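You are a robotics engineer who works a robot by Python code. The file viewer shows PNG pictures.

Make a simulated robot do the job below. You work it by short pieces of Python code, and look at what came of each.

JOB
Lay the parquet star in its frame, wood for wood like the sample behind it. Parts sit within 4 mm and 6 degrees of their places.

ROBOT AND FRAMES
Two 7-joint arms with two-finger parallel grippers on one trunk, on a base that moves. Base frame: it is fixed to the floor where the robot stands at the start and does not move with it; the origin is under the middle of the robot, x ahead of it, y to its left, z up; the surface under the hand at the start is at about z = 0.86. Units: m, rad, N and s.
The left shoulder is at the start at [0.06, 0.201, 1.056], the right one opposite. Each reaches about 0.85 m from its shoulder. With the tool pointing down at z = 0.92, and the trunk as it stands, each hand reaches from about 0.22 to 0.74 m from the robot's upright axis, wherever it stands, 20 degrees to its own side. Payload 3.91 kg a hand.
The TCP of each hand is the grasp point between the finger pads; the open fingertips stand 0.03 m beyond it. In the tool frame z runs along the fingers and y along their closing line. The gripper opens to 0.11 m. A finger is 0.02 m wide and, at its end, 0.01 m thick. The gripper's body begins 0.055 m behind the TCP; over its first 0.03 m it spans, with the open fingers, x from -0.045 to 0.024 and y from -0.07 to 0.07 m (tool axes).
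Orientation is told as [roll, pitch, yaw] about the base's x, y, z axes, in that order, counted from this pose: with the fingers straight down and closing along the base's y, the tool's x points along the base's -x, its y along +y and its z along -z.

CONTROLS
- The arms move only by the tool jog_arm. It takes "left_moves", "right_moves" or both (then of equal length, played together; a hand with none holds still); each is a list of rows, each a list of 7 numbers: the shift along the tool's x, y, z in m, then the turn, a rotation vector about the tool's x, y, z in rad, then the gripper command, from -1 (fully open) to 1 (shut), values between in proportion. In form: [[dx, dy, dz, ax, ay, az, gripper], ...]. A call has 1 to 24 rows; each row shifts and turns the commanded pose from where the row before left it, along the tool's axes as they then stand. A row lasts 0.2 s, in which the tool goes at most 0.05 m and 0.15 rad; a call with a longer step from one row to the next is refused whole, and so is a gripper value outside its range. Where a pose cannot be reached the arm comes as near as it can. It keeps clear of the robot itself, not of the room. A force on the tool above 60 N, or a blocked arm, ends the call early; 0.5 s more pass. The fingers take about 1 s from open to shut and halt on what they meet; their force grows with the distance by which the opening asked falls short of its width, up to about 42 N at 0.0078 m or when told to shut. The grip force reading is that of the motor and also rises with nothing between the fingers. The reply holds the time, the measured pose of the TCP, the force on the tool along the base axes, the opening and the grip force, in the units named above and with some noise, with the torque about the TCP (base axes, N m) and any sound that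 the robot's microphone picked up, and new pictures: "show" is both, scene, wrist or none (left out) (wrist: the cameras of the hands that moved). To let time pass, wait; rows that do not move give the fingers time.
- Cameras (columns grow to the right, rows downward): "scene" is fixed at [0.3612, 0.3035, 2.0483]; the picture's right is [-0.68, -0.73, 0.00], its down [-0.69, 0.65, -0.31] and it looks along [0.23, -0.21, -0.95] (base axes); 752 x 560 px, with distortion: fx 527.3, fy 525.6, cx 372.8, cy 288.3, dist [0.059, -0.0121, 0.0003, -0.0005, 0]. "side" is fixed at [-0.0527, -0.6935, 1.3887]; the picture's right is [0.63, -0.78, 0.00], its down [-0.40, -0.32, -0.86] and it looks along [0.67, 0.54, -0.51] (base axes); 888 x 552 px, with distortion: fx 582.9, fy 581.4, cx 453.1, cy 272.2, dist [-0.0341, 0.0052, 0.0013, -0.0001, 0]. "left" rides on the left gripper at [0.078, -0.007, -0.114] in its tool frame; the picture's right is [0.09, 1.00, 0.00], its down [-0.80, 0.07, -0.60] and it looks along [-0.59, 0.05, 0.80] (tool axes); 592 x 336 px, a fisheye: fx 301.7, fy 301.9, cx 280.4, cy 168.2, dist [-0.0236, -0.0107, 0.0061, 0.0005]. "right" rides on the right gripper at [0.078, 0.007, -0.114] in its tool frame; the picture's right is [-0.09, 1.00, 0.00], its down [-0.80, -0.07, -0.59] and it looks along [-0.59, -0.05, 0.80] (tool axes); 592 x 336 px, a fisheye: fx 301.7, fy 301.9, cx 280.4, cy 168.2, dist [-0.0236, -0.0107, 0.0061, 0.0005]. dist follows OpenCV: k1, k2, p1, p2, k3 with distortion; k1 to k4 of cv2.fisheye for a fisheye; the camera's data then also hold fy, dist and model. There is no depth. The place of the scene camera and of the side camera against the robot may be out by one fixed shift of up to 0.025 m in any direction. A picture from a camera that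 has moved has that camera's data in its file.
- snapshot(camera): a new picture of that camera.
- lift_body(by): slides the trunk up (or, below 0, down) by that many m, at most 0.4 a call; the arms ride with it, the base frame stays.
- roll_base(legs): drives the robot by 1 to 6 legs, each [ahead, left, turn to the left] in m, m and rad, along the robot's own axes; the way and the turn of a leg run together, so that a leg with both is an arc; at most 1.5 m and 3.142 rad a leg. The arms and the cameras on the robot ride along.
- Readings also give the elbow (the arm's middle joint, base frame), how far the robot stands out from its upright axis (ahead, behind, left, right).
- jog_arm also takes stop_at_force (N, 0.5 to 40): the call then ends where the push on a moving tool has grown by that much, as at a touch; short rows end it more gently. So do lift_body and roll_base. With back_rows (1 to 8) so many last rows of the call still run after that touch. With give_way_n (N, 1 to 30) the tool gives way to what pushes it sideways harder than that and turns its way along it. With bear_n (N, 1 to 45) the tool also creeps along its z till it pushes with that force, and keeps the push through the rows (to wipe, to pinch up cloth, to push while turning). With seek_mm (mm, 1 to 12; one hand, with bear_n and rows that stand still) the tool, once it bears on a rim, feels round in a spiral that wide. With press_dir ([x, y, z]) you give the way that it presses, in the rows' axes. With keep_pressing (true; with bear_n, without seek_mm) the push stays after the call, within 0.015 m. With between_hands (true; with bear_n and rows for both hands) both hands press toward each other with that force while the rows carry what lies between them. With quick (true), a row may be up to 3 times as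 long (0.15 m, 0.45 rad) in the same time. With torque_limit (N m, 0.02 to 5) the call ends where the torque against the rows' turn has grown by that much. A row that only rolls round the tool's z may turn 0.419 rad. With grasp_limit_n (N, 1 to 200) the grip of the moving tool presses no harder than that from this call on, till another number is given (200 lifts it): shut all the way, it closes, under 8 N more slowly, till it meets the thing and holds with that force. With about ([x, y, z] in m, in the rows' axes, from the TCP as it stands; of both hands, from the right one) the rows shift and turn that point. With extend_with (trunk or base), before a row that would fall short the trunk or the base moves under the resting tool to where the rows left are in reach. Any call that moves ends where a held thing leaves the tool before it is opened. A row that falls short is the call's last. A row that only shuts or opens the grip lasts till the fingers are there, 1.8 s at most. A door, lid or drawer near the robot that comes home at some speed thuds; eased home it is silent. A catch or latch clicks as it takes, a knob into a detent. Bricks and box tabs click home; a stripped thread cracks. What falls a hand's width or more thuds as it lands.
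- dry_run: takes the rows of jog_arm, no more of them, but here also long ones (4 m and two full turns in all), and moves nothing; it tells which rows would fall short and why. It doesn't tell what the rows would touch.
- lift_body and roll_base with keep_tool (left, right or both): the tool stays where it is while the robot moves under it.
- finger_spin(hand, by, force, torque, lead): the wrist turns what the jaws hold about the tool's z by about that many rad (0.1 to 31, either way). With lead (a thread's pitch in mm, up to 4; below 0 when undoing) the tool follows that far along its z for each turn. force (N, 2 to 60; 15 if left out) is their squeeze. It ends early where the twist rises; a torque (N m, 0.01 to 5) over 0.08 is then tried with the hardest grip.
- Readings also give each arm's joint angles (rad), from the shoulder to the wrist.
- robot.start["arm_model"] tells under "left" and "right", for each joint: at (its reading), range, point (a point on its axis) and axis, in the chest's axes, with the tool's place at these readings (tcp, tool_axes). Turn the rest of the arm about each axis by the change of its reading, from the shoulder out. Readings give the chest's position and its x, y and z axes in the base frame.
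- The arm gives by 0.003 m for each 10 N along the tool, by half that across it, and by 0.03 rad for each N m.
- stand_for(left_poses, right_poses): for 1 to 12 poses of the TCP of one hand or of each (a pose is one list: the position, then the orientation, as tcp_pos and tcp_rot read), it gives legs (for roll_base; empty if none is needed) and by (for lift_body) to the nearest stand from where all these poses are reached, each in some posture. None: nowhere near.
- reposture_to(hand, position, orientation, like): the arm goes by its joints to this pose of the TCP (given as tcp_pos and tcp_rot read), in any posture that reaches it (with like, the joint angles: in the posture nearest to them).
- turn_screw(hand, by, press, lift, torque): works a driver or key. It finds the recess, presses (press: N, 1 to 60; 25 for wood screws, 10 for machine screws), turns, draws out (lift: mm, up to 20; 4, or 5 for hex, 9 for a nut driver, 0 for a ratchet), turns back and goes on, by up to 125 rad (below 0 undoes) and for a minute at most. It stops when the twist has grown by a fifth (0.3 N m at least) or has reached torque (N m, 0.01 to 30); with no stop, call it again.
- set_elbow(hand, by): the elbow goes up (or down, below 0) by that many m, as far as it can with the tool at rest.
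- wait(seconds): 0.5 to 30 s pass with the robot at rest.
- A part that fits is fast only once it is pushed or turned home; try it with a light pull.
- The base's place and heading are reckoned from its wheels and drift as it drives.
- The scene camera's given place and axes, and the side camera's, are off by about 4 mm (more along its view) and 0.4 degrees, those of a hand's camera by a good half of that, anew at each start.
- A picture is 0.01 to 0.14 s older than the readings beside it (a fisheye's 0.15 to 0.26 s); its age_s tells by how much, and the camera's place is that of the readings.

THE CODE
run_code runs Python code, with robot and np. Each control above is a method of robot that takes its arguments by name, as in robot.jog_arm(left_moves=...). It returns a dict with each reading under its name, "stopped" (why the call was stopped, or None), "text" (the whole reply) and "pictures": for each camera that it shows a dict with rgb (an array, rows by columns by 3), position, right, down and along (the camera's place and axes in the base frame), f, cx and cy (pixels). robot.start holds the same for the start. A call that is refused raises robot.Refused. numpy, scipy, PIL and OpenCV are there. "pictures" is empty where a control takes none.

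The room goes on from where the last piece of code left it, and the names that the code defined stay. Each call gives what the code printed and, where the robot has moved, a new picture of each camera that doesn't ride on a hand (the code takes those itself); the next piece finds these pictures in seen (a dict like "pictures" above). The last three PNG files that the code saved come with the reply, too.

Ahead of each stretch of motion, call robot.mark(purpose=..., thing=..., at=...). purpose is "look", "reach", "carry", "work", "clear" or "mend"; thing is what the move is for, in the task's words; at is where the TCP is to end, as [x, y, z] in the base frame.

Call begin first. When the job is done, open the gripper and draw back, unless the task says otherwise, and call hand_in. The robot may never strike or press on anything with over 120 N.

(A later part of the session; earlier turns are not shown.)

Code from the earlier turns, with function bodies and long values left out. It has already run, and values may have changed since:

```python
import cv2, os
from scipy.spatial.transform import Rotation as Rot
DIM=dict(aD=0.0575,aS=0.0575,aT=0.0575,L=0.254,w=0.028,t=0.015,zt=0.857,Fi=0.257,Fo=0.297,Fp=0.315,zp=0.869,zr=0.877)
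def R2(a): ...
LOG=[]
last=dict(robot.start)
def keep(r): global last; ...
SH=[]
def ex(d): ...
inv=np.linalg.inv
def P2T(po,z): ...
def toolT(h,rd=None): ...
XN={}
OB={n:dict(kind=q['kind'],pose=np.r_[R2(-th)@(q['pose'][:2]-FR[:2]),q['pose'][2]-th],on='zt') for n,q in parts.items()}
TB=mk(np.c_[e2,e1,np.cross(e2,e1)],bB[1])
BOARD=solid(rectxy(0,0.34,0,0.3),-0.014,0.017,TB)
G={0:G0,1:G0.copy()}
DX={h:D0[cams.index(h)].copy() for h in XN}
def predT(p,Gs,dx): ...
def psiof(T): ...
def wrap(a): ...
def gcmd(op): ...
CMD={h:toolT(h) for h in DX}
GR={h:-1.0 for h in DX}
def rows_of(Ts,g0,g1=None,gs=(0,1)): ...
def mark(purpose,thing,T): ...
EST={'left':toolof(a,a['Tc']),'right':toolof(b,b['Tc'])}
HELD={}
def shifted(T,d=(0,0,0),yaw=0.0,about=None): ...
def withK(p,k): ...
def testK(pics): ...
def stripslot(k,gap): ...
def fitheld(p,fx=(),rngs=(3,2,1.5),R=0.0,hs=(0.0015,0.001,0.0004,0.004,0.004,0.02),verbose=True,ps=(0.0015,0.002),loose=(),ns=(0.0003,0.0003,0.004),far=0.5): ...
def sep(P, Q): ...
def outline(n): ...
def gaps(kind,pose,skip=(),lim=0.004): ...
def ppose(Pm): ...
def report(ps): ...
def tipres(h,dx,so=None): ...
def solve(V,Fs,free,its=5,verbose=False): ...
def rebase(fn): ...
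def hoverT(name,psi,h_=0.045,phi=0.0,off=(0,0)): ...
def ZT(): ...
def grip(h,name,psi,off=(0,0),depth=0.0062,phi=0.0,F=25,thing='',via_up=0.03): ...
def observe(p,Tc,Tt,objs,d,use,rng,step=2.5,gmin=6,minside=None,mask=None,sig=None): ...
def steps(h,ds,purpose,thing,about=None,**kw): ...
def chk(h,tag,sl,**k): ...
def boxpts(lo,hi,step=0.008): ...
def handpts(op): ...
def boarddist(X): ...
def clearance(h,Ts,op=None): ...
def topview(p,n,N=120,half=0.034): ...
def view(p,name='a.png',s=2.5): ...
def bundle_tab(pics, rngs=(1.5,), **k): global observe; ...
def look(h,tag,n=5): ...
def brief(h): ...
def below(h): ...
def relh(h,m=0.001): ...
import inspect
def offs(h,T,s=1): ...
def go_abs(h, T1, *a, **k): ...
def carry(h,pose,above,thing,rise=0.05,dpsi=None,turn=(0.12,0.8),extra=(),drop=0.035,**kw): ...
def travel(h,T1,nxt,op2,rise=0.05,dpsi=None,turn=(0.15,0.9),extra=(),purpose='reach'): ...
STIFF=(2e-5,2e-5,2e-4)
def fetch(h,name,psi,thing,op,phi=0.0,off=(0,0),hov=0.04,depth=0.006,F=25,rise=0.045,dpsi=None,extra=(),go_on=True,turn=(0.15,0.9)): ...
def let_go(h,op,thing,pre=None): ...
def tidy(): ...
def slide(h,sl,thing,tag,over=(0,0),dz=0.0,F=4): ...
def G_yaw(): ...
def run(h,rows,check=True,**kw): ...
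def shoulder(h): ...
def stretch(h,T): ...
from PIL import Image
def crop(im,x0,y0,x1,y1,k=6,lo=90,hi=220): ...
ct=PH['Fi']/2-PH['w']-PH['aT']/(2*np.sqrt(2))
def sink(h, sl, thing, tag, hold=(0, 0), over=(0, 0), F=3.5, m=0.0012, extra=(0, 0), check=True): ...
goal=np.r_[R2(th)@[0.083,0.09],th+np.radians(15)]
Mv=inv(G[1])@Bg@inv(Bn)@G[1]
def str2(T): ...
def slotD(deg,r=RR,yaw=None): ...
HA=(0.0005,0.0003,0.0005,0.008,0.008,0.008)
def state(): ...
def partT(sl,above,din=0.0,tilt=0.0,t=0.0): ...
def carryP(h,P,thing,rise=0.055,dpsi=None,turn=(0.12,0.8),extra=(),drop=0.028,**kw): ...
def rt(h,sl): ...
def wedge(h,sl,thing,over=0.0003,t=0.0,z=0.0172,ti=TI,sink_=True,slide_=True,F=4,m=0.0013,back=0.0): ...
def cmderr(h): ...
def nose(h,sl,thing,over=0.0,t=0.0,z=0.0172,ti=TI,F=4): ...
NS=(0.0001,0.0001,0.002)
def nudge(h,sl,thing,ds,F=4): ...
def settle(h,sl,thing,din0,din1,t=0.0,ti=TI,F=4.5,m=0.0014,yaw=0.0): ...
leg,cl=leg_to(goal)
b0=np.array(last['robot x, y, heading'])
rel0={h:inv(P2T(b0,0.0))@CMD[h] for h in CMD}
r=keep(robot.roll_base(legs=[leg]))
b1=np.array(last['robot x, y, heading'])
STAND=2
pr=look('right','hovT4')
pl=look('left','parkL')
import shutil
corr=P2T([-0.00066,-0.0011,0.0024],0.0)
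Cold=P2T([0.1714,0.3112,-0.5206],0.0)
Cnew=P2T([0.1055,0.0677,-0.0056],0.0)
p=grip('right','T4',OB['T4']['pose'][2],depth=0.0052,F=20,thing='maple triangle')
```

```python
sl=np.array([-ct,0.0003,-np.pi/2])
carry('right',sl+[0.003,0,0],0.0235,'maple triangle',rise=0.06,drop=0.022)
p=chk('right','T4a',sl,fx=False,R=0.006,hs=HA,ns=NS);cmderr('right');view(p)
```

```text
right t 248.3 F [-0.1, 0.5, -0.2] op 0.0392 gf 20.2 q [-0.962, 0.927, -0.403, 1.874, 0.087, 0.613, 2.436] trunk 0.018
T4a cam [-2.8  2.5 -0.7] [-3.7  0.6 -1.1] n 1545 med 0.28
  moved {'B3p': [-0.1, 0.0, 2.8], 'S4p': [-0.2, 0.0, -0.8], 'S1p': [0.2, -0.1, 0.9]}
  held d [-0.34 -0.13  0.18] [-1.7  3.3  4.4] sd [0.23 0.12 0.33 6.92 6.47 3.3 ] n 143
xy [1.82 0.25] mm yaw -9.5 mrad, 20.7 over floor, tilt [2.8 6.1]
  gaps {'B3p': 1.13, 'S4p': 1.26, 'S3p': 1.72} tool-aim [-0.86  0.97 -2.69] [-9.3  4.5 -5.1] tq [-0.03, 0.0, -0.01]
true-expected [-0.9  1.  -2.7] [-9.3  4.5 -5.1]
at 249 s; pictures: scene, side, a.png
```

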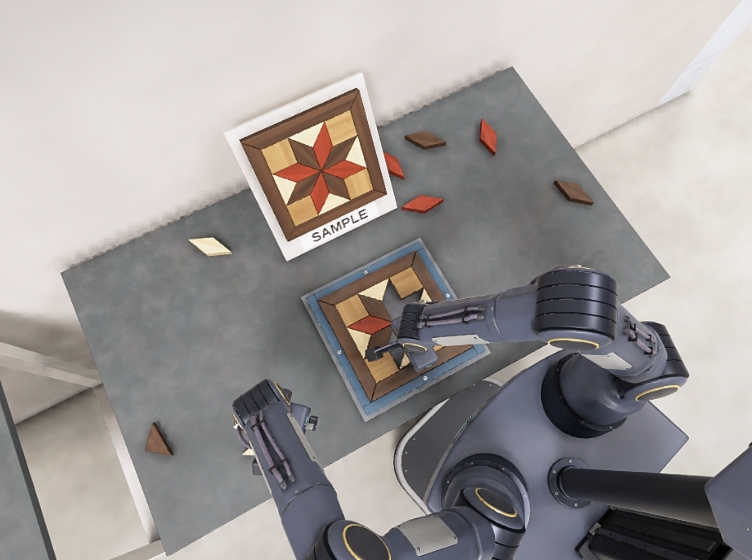

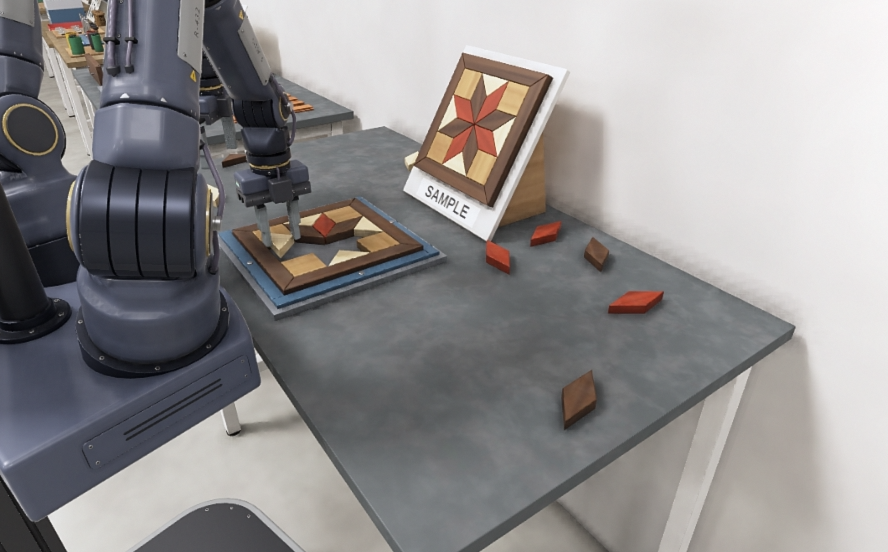

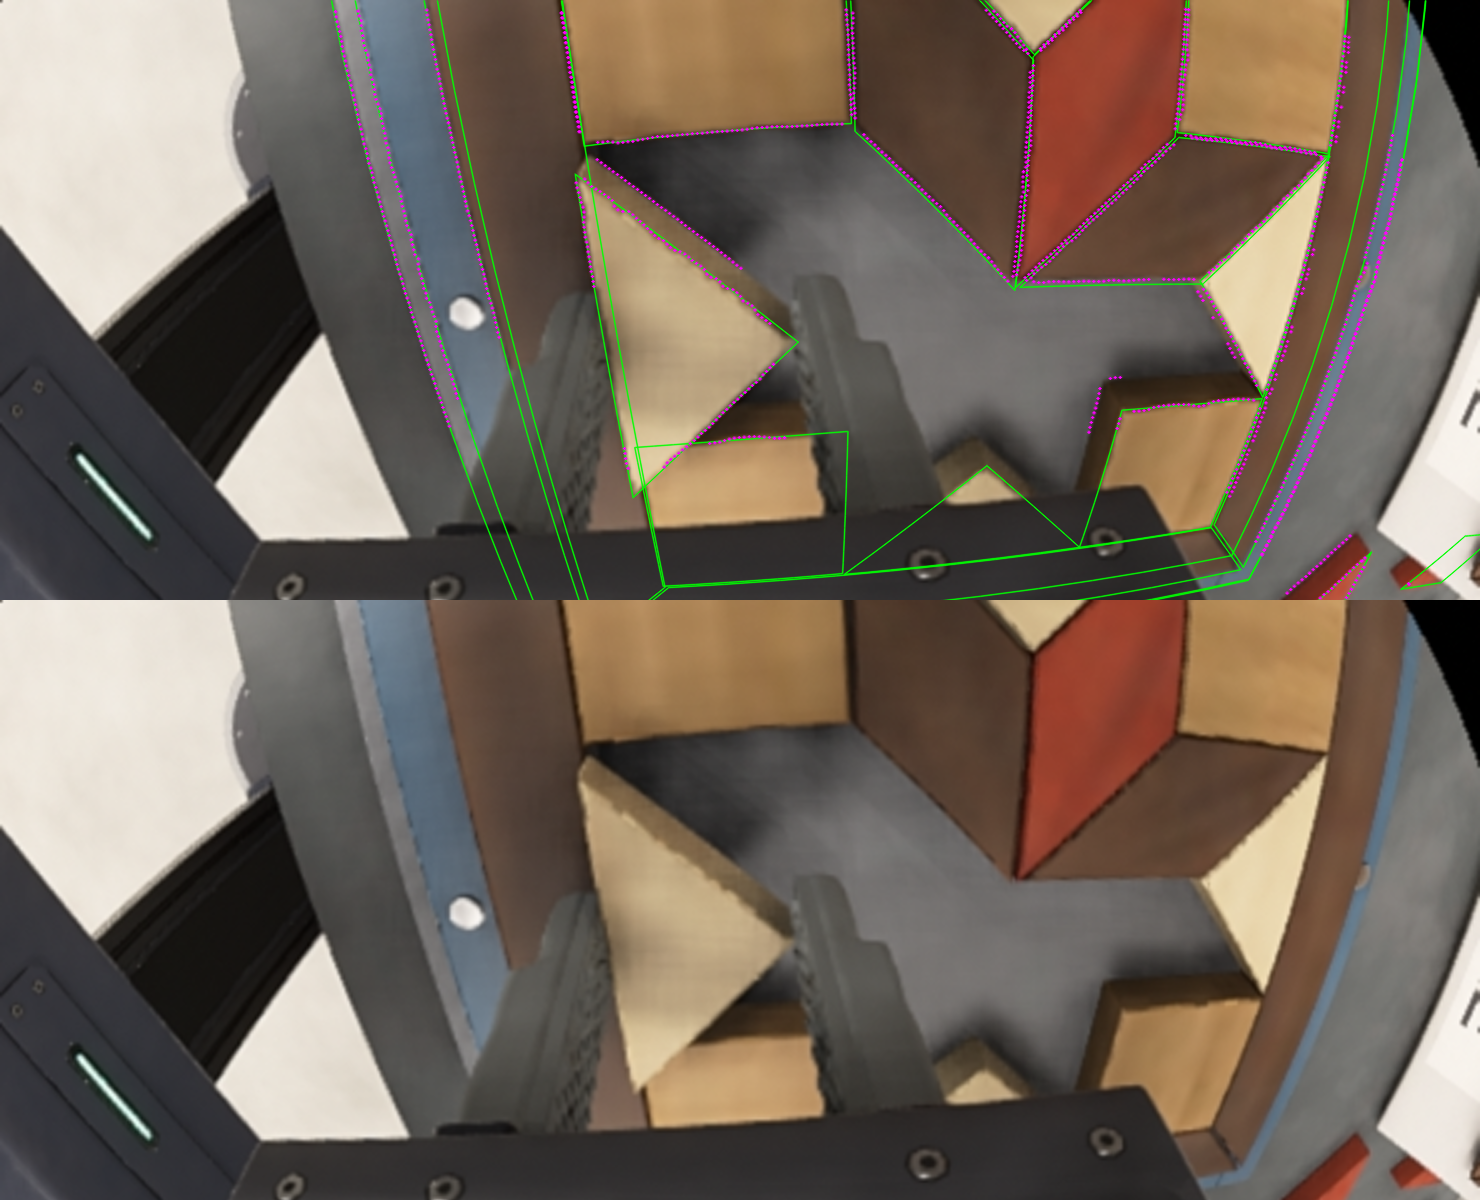

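```python
Rg=G[2][:3,:3];CMD['right'][:3,:3]=Rot.from_rotvec(Rg@np.array([-6.5,3.5,-3.0])*1e-3).as_matrix()@CMD['right'][:3,:3];CMD['right'][:3,3]+=Rg@np.array([0,0,-2.3])*1e-3
sl=np.array([-ct,0.0002,-np.pi/2])
p=sink('right',sl,'maple triangle','T4b',hold=(2.2,0),over=(-0.2,0),F=4);cmderr('right');view(p)
```

```text
right t 250.7 F [2.2, -1.5, 0.7] op 0.0392 gf 20.3 q [-0.956, 0.955, -0.396, 1.883, 0.091, 0.578, 2.429] trunk 0.018
T4b cam [-3.9  1.5 -1.1] [-2.   0.6 -1.6] n 1448 med 0.24
  moved {'B3p': [-0.4, -0.0, 5.3], 'S2p': [0.4, 0.2, -0.2], 'S4p': [-0.2, 0.0, -1.0], 'S1p': [0.3, -0.3, 3.2], 'T3p': [-0.1, -0.2, -0.3], 'K2p': [0.5, 0.3, -3.2], 'K1p': [-0.4, -0.0, -2.1]}
  held d [-0.06  0.03  0.09] [ 0.7 -0.9  0.2] sd [0.19 0.09 0.28 4.6  4.44 2.77] n 146
xy [ 0.07 -0.81] mm yaw -2.9 mrad, 8.5 over floor, tilt [-0.2  7.3]
  gaps {'B3p': -0.14, 'S4p': 2.58, 'S3p': 0.4} tool-aim [ 0.11 -0.74  1.14] [-0.3 -3.7 -2.7] tq [-0.08, -0.09, -0.11]
F map [ 2.8 -0.9] 0.21 release height 7.1
true-expected [-0.8  0.2  0.8] [-3.1 -2.7 -4.8]
at 251 s; pictures: scene, side, a.png
```

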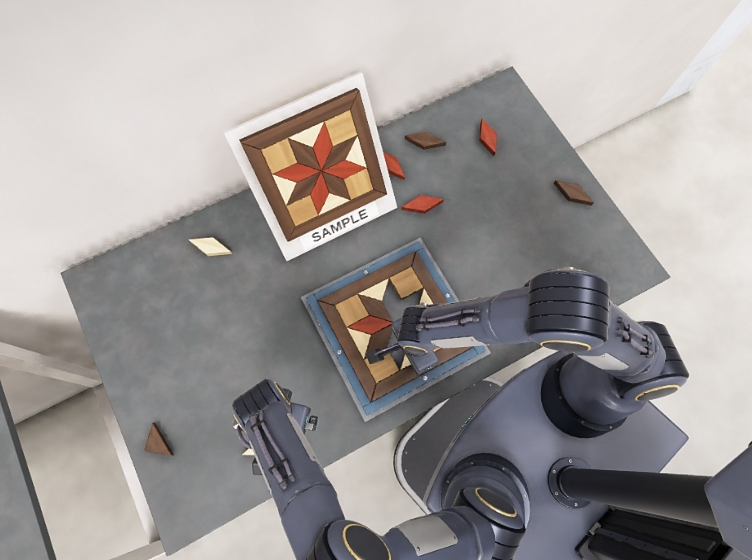

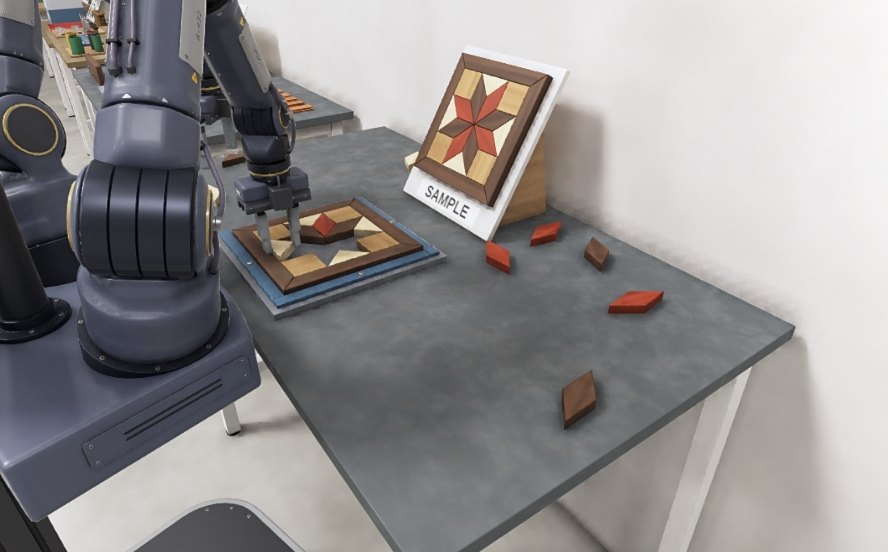

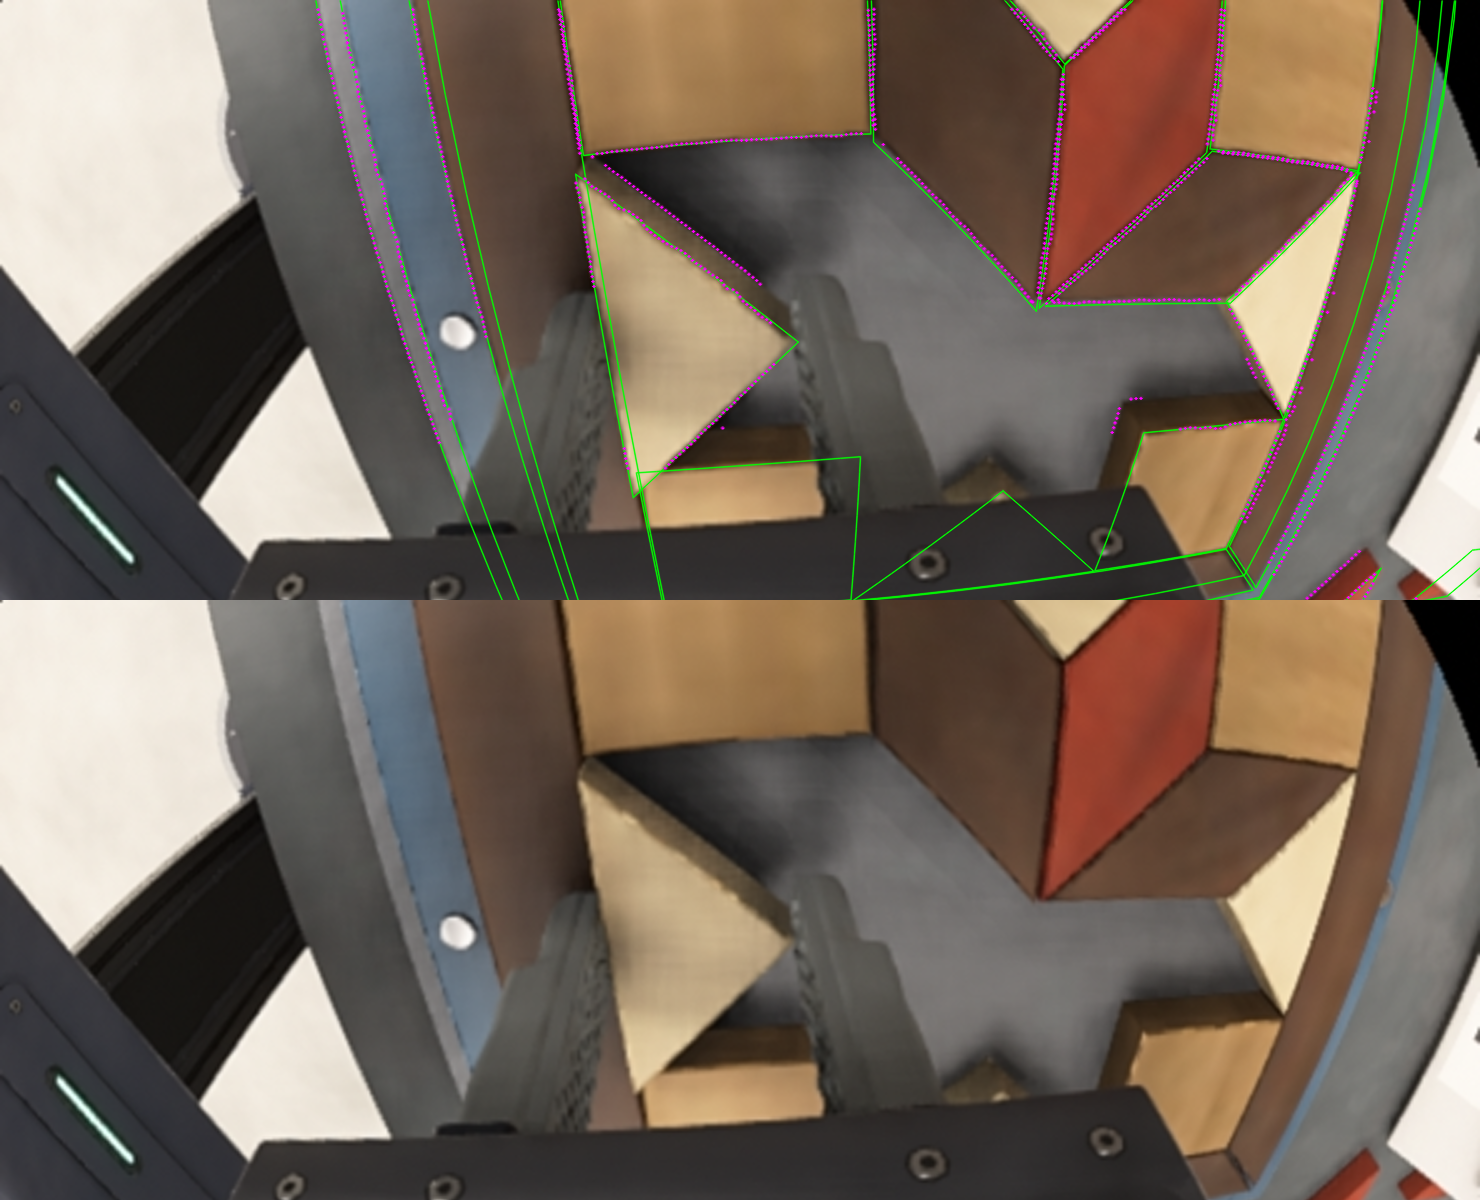

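```python
p=let_go('right',0.049,'maple triangle',pre=(0.5,0.6,-1.3));cmderr('right');state();view(p)
```

```text
right t 252.3 F [-0.9, -0.1, 1.4] op 0.0495 gf 0.0 q [-0.949, 0.96, -0.393, 1.878, 0.093, 0.578, 2.426] trunk 0.018
relT4p cam [ 0.1 -0.1 -0.9] [-0.1  3.1  2.4] n 1543 med 0.27
  moved {'B3p': [-0.1, 0.0, -6.6], 'B1p': [0.1, -0.0, -0.5], 'S2p': [0.3, -0.0, 0.9], 'S4p': [-0.1, -0.2, 1.4], 'S3p': [-0.0, 0.3, 0.3], 'S1p': [-0.0, -0.1, 2.6], 'K2p': [0.5, 0.2, -7.2], 'K1p': [-0.1, -0.1, -3.5], 'R1p': [-0.0, -0.1, -0.2], 'T4p': [-0.4, 0.7, 1.2]}
T4p at [  -79.78     0.64 -1572.48] {'B3p': 0.41, 'S4p': 1.13, 'S3p': 1.36}
true-expected [-0.8  0.1 -0.1] [-3.2  0.4 -2.4]
S2p 71.39 -70.41 yaw -2.0 {'B4p': 0.73, 'B1p': 1.05, 'T2p': 1.44, 'T1p': 1.85}
S4p -71.21 71.44 yaw 2.5 {'B3p': 0.17, 'B2p': 0.55, 'T3p': 2.05, 'K1p': 1.01, 'T4p': 1.13}
S3p -71.45 -70.13 yaw 4.0 {'B4p': 1.44, 'B3p': 0.15, 'T1p': 1.71, 'T4p': 1.36}
S1p 71.67 71.14 yaw -1.3 {'B2p': 0.72, 'B1p': 0.6, 'T2p': 1.01, 'T3p': 1.82, 'K2p': 0.57, 'R1p': 1.42}
T2p 79.67 0.71 yaw -9.0 {'B1p': 0.92, 'S2p': 1.44, 'S1p': 1.01, 'K2p': -1.0}
T1p -0.14 -78.85 yaw 3.4 {'B4p': 1.12, 'S2p': 1.85, 'S3p': 1.71}
T3p 0.40 79.69 yaw 3.2 {'B2p': 0.67, 'S4p': 2.05, 'S1p': 1.82, 'K1p': 1.18, 'R1p': 0.91}
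K2p slot 22.5 r 56.52 t -0.41 yaw -9.9 {'B1p': -0.45, 'S1p': 0.57, 'T2p': -1.0, 'K1p': 3.93, 'R1p': 1.22}
K1p slot 112.5 r 53.38 t 0.39 yaw -10.4 {'B2p': 2.42, 'S4p': 1.01, 'T3p': 1.18, 'K2p': 3.93, 'R1p': 0.94}
R1p slot 67.5 r 53.97 t -0.32 yaw -1.5 {'B2p': 1.94, 'S1p': 1.42, 'T3p': 0.91, 'K2p': 1.22, 'K1p': 0.94}
T4p -79.78 0.64 yaw -1.7 {'B3p': 0.41, 'S4p': 1.13, 'S3p': 1.36}
at 253 s; pictures: scene, side, a.png
```

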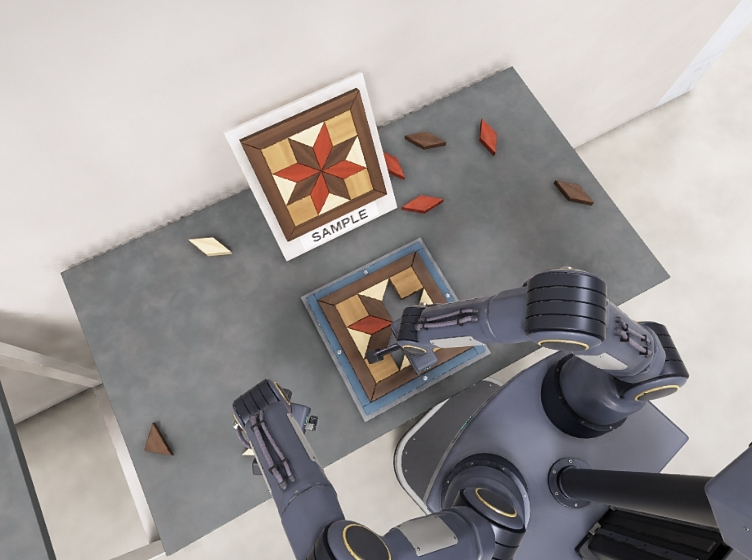

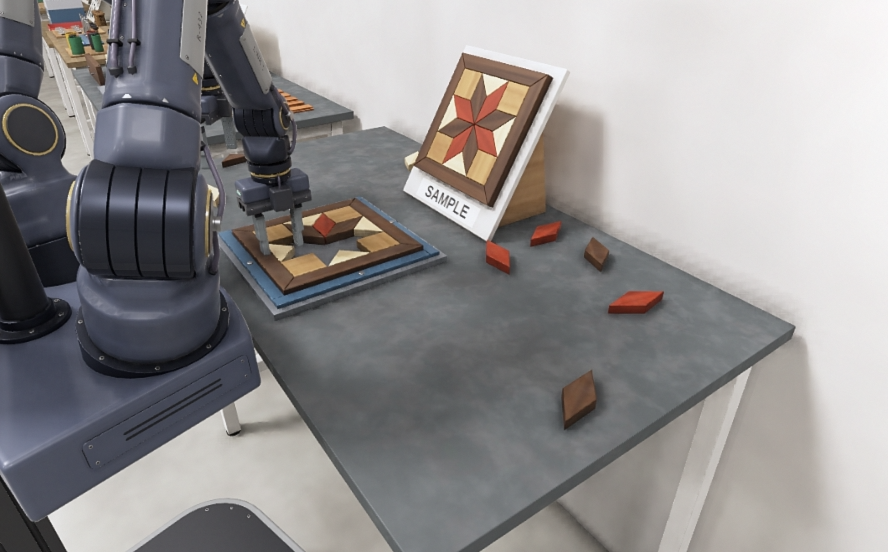

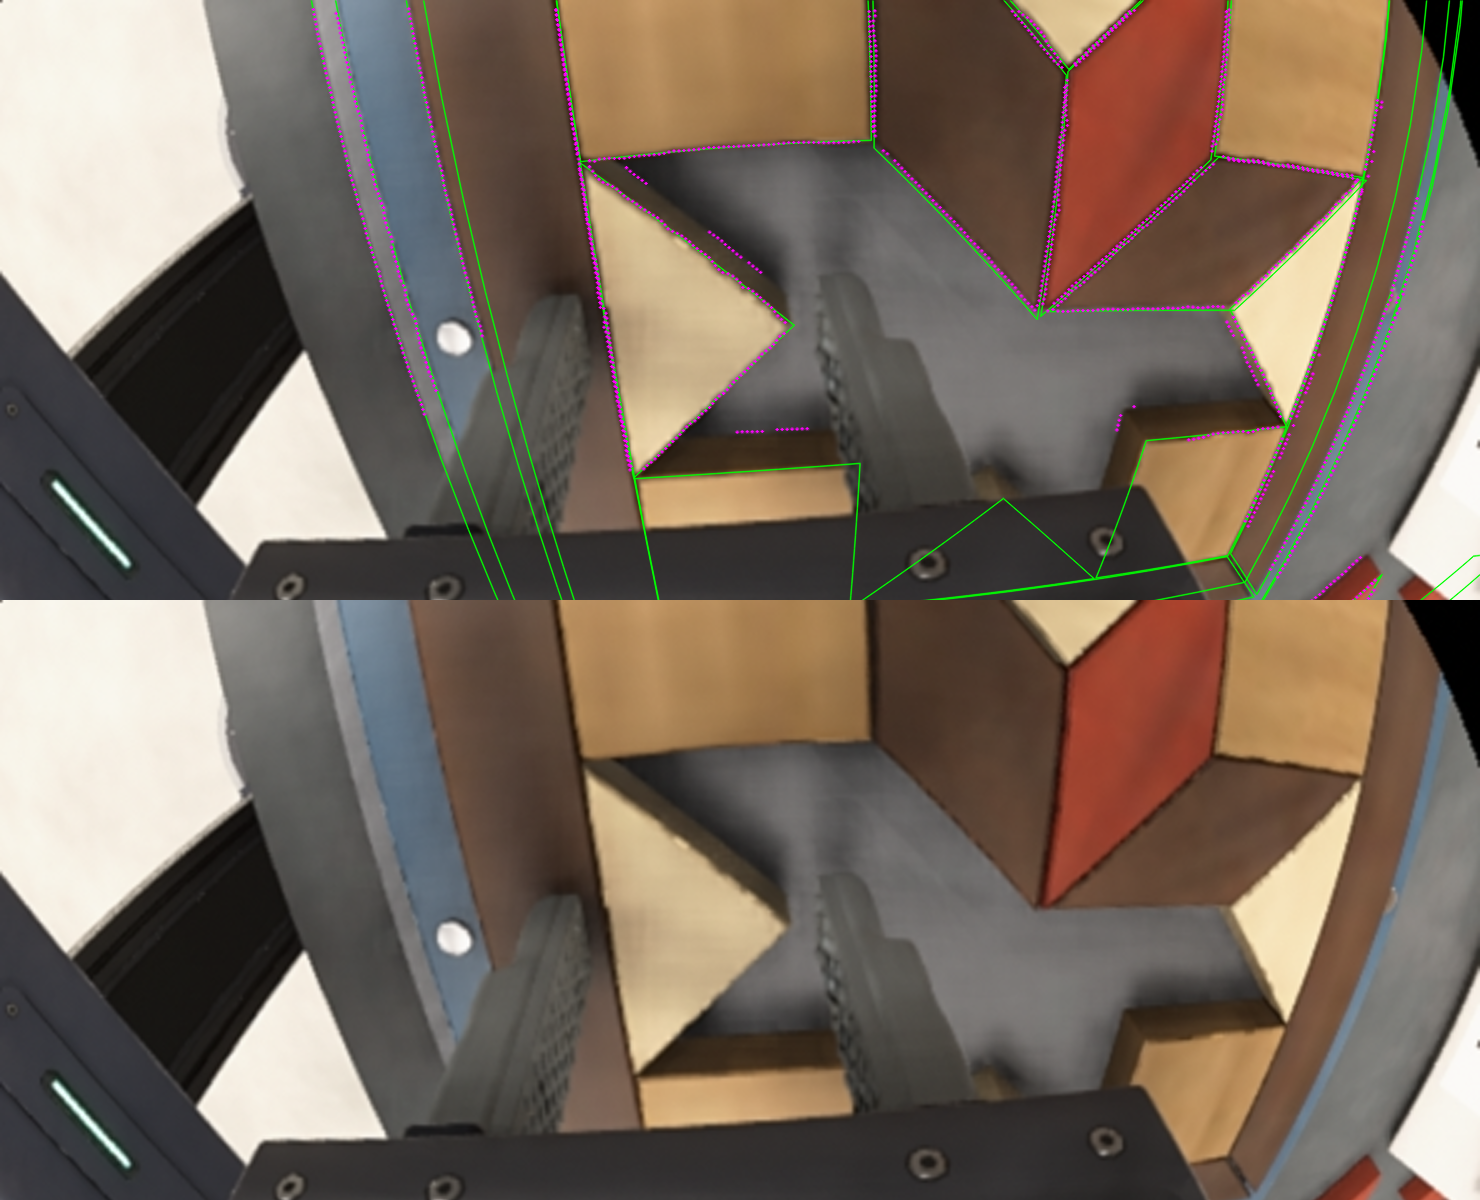

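```python
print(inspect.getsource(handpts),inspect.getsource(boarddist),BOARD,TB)
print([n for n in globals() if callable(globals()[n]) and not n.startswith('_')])
s1=robot.snapshot(camera='side')['pictures']['side'];s2=robot.snapshot(camera='scene')['pictures']['scene']
a=cv2.resize(s1['rgb'][30:300,390:660],None,fx=3.5,fy=3.5,interpolation=cv2.INTER_CUBIC);b=cv2.resize(s2['rgb'][50:260,290:500],None,fx=4.5,fy=4.5,interpolation=cv2.INTER_CUBIC)
Image.fromarray(np.hstack([a,b])).save('a.png')
```

```text
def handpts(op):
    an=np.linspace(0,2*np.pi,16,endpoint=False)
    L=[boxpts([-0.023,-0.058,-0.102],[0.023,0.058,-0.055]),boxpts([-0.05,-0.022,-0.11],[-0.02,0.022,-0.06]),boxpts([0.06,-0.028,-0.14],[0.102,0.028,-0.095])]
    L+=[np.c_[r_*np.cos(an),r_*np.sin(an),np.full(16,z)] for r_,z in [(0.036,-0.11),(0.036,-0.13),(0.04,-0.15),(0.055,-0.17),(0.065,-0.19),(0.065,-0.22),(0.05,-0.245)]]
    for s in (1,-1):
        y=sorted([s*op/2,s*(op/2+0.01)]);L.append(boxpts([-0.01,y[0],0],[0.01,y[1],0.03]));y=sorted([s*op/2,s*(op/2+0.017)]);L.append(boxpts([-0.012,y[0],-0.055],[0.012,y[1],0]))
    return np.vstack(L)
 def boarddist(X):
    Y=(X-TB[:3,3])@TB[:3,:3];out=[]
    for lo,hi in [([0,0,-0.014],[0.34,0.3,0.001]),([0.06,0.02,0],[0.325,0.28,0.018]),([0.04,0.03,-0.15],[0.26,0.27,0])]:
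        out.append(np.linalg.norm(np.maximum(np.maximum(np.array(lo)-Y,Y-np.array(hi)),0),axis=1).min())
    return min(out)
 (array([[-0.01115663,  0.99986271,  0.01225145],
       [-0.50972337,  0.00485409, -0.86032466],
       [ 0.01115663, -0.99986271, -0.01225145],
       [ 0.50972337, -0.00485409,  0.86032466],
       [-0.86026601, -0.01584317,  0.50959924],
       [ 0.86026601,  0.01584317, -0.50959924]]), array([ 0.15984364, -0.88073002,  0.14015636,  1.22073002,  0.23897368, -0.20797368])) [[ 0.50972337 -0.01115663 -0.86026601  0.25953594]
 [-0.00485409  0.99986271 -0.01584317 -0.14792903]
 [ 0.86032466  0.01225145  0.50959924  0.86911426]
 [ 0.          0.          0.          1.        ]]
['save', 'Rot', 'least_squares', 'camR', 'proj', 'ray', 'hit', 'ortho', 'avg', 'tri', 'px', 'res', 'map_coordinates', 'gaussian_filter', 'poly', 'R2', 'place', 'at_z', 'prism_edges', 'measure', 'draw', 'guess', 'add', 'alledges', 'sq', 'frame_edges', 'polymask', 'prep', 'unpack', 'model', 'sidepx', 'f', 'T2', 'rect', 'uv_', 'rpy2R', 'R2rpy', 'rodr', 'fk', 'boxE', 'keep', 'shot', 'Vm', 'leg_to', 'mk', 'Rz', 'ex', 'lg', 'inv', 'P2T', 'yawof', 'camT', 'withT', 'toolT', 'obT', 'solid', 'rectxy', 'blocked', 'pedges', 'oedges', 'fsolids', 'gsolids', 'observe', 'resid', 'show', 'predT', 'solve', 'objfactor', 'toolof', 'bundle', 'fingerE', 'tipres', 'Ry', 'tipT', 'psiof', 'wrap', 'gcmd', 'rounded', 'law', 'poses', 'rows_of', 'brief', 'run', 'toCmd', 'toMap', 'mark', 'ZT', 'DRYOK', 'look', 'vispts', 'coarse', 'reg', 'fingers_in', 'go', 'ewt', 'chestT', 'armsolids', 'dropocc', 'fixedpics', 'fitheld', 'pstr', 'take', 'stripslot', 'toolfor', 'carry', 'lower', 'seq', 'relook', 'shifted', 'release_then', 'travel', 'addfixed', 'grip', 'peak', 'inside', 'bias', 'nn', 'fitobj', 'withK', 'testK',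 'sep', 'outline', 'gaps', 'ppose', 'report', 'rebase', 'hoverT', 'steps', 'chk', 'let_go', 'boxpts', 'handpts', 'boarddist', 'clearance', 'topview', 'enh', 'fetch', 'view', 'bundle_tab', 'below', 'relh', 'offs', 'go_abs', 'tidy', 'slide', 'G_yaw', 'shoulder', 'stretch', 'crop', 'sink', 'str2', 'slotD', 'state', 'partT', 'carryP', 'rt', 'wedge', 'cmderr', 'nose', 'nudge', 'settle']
at 253 s; pictures: a.png
```

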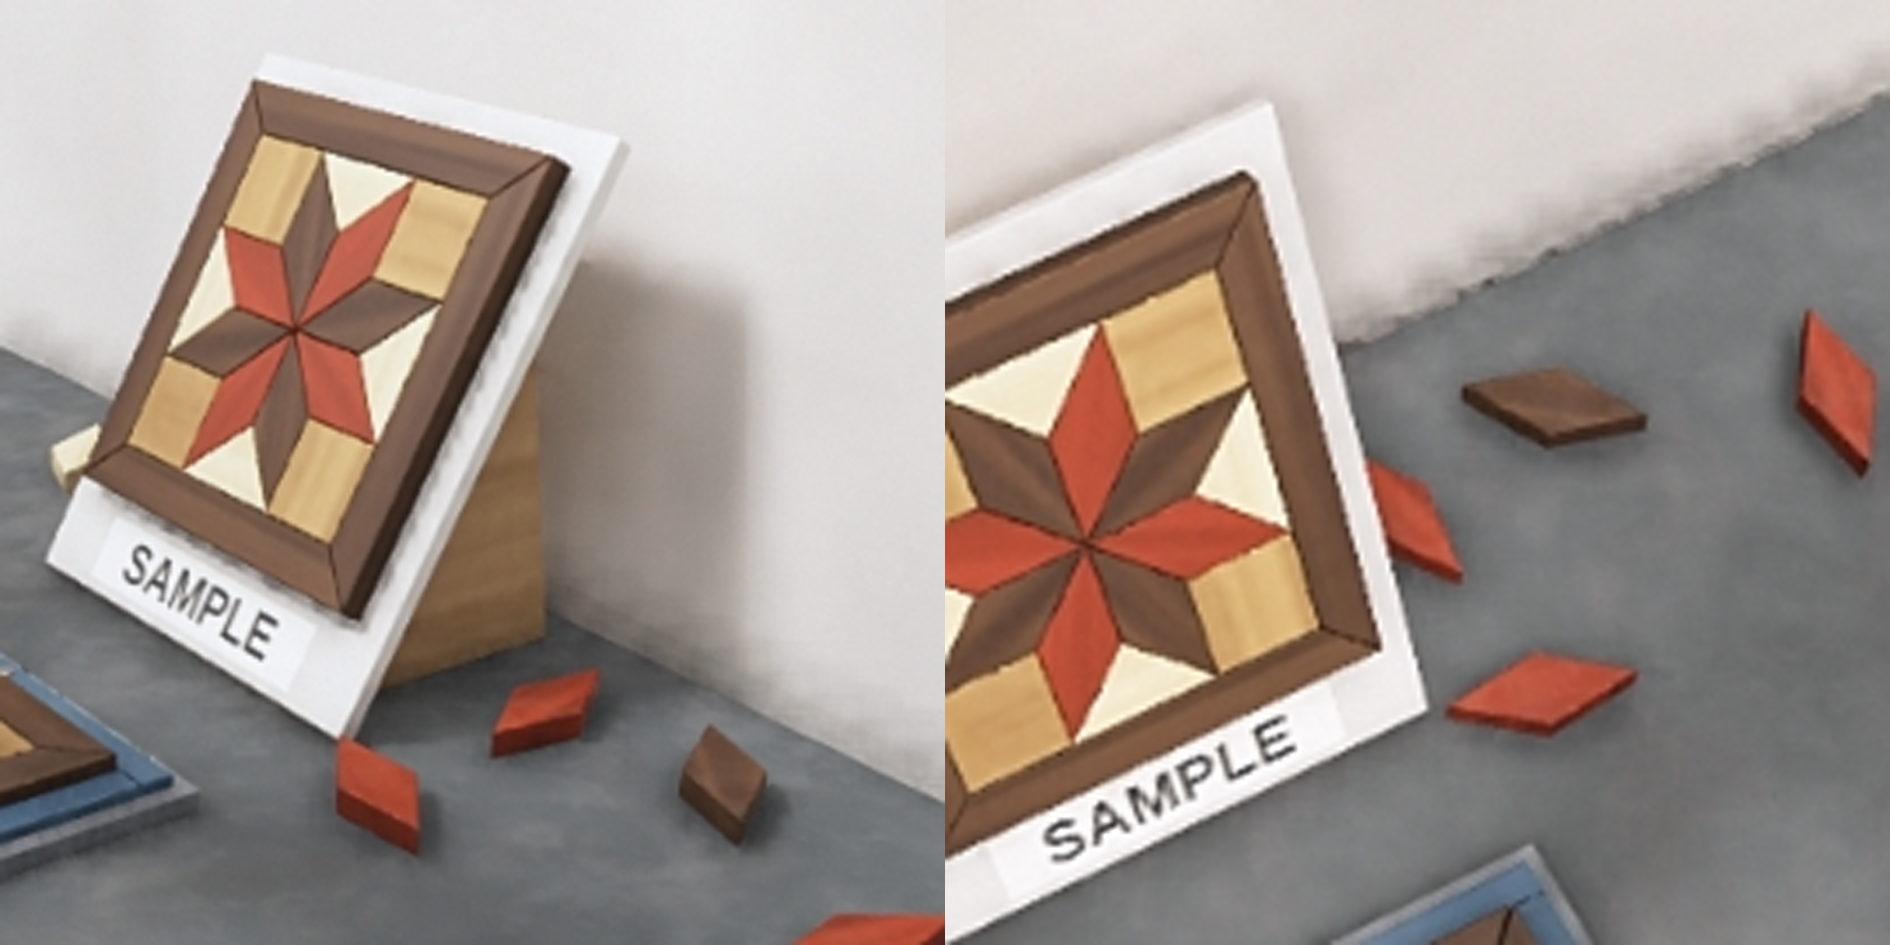

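```python
psi=wrap(OB['R3']['pose'][2]-np.pi+np.pi/8);print(np.degrees(psi),OB['R3']['pose'])
Pn=handpts(0.054)
for ph in (24,28,30,32,35,38,42):
    Tg=hoverT('R3',psi,-0.004,np.radians(ph));X=Pn@Tg[:3,:3].T+Tg[:3,3];d=np.array([boarddist(x[None]) for x in X]);k=d.argmin()
    Th=Tg.copy();Th[:3,3]+=[0,0,0.035];Ta=Tg.copy();Ta[:3,3]-=Tg[:3,2]*0.045
    print(ph,'min',d[k].round(4),'at tool',Pn[k].round(3),'up35',clearance('right',[Th],0.054).round(4),'back45',clearance('right',[Ta],0.054).round(4),'lowest non-finger',(X[Pn[:,2]<-0.05][:,2].min()-DIM['zt']).round(3),'stretch',round(stretch('right',Tg),3))
```

```text
35.28596166544809 [ 0.3691458  -0.19154419  3.36474978]
24 min 0.0037 at tool [-0.023  0.058 -0.055] up35 [0.0082] back45 [0.0194] lowest non-finger 0.08 stretch 0.601
28 min 0.0072 at tool [-0.023  0.058 -0.055] up35 [0.0131] back45 [0.0218] lowest non-finger 0.074 stretch 0.589
30 min 0.0089 at tool [-0.023  0.058 -0.055] up35 [0.0155] back45 [0.0231] lowest non-finger 0.069 stretch 0.583
32 min 0.0106 at tool [-0.023  0.058 -0.055] up35 [0.0166] back45 [0.0245] lowest non-finger 0.064 stretch 0.577
35 min 0.0131 at tool [-0.023  0.058 -0.055] up35 [0.0176] back45 [0.0266] lowest non-finger 0.056 stretch 0.569
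38 min 0.0156 at tool [-0.023  0.058 -0.055] up35 [0.0181] back45 [0.0286] lowest non-finger 0.048 stretch 0.562
42 min 0.0191 at tool [-0.023  0.058 -0.055] up35 [0.0189] back45 [0.0313] lowest non-finger 0.037 stretch 0.553
at 253 s; pictures: none, as the robot has not moved
```

```python
tidy()
def setD(n,deg,r,t,dy=0.0):
    a=np.radians(deg);y0=OB[n]['pose'][2];OB[n]['pose']=np.r_[R2(a)@[r*1e-3,t*1e-3],a+np.round((y0-a)/np.pi)*np.pi+dy*1e-3]
setD('K2p',22.5,55.7,0.4,0);setD('K1p',112.5,54.0,0.3,-3);setD('R1p',67.5,54.4,-0.2,-1)
OB['B3p']['pose'][[0,2]]=[-0.1149,-np.pi/2];OB['B1p']['pose'][[0,2]]=[0.115,np.pi/2]
def let_go(h,op,thing,pre=None,loose=()):
    n=HELD[h]['name']+'p';hd=HELD[h];rows=[];C0=CMD[h].copy()
    if pre is not None:
        T1=shifted(EST[h],np.array(pre[:3])*1e-3);rows=rows_of([EST[h],T1],GR[h])+[[0,0,0,0,0,0,GR[h]]]
    else: T1=EST[h]
    mark('clear',thing,G[STAND]@T1);run(h,rows+[[0,0,0,0,0,0,gcmd(op)]],check=False);EST[h]=EST[h]@inv(C0)@CMD[h]
    HELD.pop(h);Pm=EST[h]@hd['H'];OB[n]=dict(kind=hd['kind'],on='zp',pose=ppose(Pm));OB[n]['at_release']=OB[n]['pose'].copy()
    p=look(h,'rel'+n);p['Tc']=EST[h]@XN[h]@ex(DX[h]);fitheld(p,R=0.002,loose=[n,*loose],ns=NS,ps=(0.001,0.004))
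    return p
p=fetch('right','K4',OB['K4']['pose'][2]-np.pi/8,'dark rhombus',0.056,depth=0.0052,rise=0.045);cmderr('right');view(p)
```

```text
right t 257.7 F [0.3, -0.4, -0.5] op 0.0553 gf 0.1 q [0.648, 0.532, -0.173, 1.564, -0.213, 0.812, -0.459] trunk 0.018
hovK4 cam [-2.1 -1.6  0.2] [-4.   2.3  0.6] n 213 med 0.3
  moved {'K4': [-0.2, -0.8, -4.9]}
right t 260.3 F [0.7, 0.2, 0.8] op 0.0394 gf 23.5 q [0.668, 0.618, -0.178, 1.573, -0.209, 0.712, -0.452] trunk 0.018
gripK4 cam [ 0.2 -0.1  0.1] [-0.3  0.1  0.1] n 159 med 0.2
  held d [-0.01 -0.05 -0.05] [ 0.4 -0.3  1. ] sd [0.19 0.21 0.42 2.94 2.97 3.78] n 116
tool-aim [ 1.1 -0.5  0.8] moved by the grip: xy [0.8  0.61] mm yaw 7.9 mrad, -11.0 over floor, tilt [-0.2  0.7] tip in part [-0.14 -1.18 11.41] op 0.0394
true-expected [ 2.2 -1.6 -0.3] [ 2.2  0.5 -0.6]
at 261 s; pictures: scene, side, a.png
```

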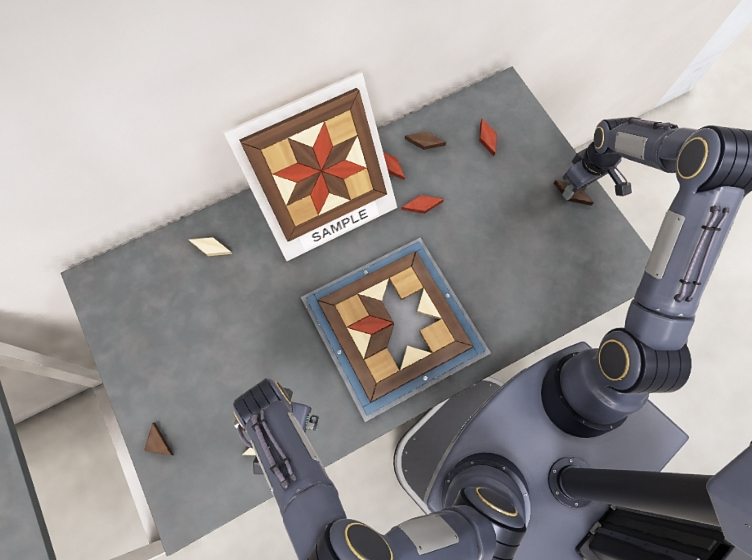

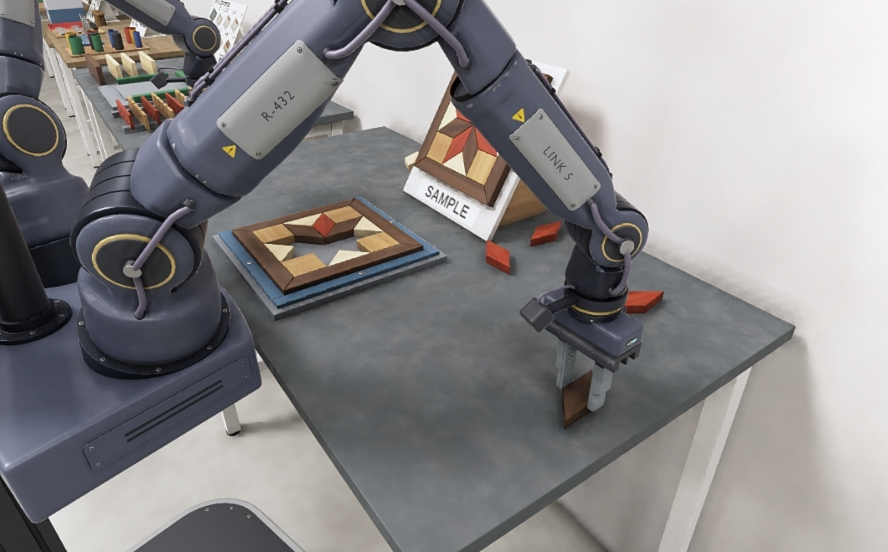

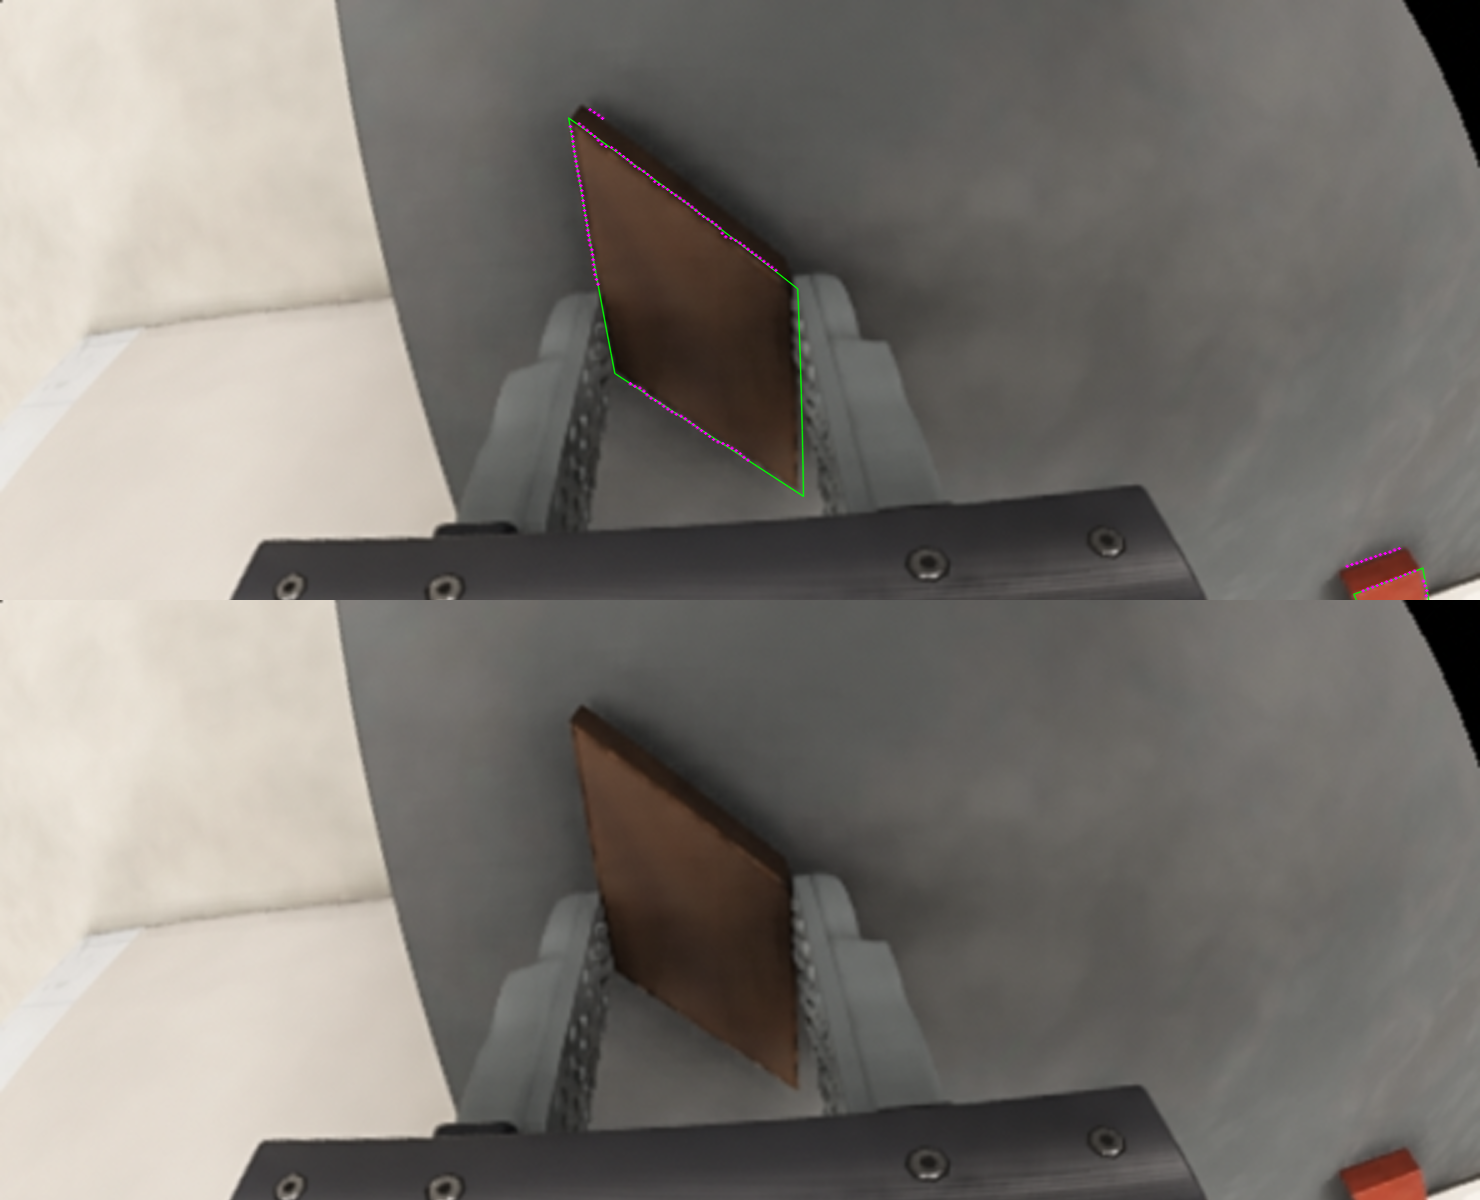

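```python
for q in SH:
    if 'held' in q and q.get('stand',0)>=1 and (q['tag'].startswith('grip') or q['tag'].endswith('a') or q['tag'].endswith('b')):
        H=q['held'][1];ya=np.arctan2(H[1,0],H[0,0]);print(q['hand'],q['tag'].ljust(8),(H[:3,3]*1e3).round(2),'yaw',round(((ya+np.pi/16)%(np.pi/8)-np.pi/16)*1e3,1),'roll',round(H[1,2]*1e3,1),'pitch',round(H[0,2]*1e3,1))
```

```text
right gripB4   [ 0.65  0.96 36.35] yaw -0.2 roll 1.4 pitch -3.3
right downB4b  [ 0.06  1.11 36.31] yaw -2.7 roll 1.0 pitch -24.4
right gripB3   [-52.57   0.94  34.85] yaw -7.6 roll -1.7 pitch 3.5
right downB3b  [-53.09   1.12  34.7 ] yaw -4.5 roll 0.6 pitch 0.3
left gripB2   [-53.63   0.8   39.32] yaw -6.3 roll -0.9 pitch -0.2
left gripB1   [-53.06   0.11  40.08] yaw 2.7 roll -0.2 pitch -0.3
left gripS2   [-3.17  0.32 41.27] yaw 0.1 roll -5.3 pitch 3.8
left S2b      [-3.46  0.31 41.13] yaw -0.1 roll -3.8 pitch 14.4
left gripS4   [ 0.19  0.33 39.46] yaw 0.6 roll -4.6 pitch 1.7
left S4a      [ 0.13  0.14 39.49] yaw 0.4 roll -5.1 pitch 5.9
left S4b      [ 0.11  0.12 39.5 ] yaw 1.1 roll -4.9 pitch 6.5
left gripS3   [ 0.19  0.33 41.76] yaw -8.6 roll 0.4 pitch 3.9
left S3a      [-0.31  0.22 42.35] yaw -8.8 roll -0.9 pitch 12.8
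left S3b      [-0.4   0.14 42.44] yaw -9.4 roll -1.7 pitch 15.2
left gripS1   [ 2.99  0.2  40.65] yaw 2.1 roll -0.1 pitch -319.2
left S1a      [ 2.45  0.29 41.4 ] yaw 0.9 roll 0.9 pitch -312.2
left S1b      [ 2.28  0.27 41.67] yaw 0.9 roll 0.3 pitch -310.7
right gripT2   [-0.26  0.88 41.38] yaw 2.7 roll -1.6 pitch -0.2
right T2a      [-0.31  0.9  41.36] yaw 1.1 roll -0.8 pitch 1.7
right T2b      [-0.42  0.92 41.51] yaw 1.7 roll -0.4 pitch 1.6
right gripT1   [-0.98  0.83 40.93] yaw 10.7 roll -4.1 pitch -1.4
right T1a      [-1.2   0.79 41.29] yaw 9.7 roll -3.3 pitch -2.7
right T1b      [-1.23  0.81 41.43] yaw 8.6 roll -2.1 pitch -1.8
right gripT3   [ 0.06  0.33 40.86] yaw 1.0 roll -0.0 pitch 0.3
right T3a      [-0.    0.42 40.86] yaw 1.0 roll -2.3 pitch 4.7
right T3b      [-0.04  0.42 40.9 ] yaw 0.2 roll -3.4 pitch 6.0
left gripK2   [-0.81  0.29 40.86] yaw 7.5 roll 2.6 pitch -0.3
left K2a      [-0.95  0.4  40.86] yaw 3.0 roll 8.1 pitch 2.0
left K2b      [-1.02  0.32 41.11] yaw 4.0 roll 9.7 pitch 1.4
left gripK1   [-1.29  0.42 41.13] yaw -2.6 roll -2.3 pitch 0.2
left K1a      [-1.35  0.45 40.93] yaw -5.2 roll -5.4 pitch 4.6
left K1b      [-1.35  0.45 40.92] yaw -4.6 roll -5.7 pitch 4.6
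left gripR1   [-1.2  -0.05 39.93] yaw -1.6 roll 1.6 pitch 2.1
left R1a      [-1.51 -0.06 39.88] yaw -4.5 roll -0.2 pitch 2.7
left R1b      [-1.47 -0.02 39.9 ] yaw -4.9 roll 0.5 pitch 2.6
right gripT4   [-2.52  0.7  39.68] yaw -1.5 roll -1.5 pitch 2.7
right T4a      [-2.86  0.57 39.87] yaw 2.9 roll -3.2 pitch -0.5
right T4b      [-2.92  0.59 39.95] yaw 3.1 roll -2.5 pitch 0.4
right gripK4   [ 0.35  1.12 41.41] yaw -10.1 roll 1.0 pitch -1.3
at 261 s; pictures: none, as the robot has not moved
```

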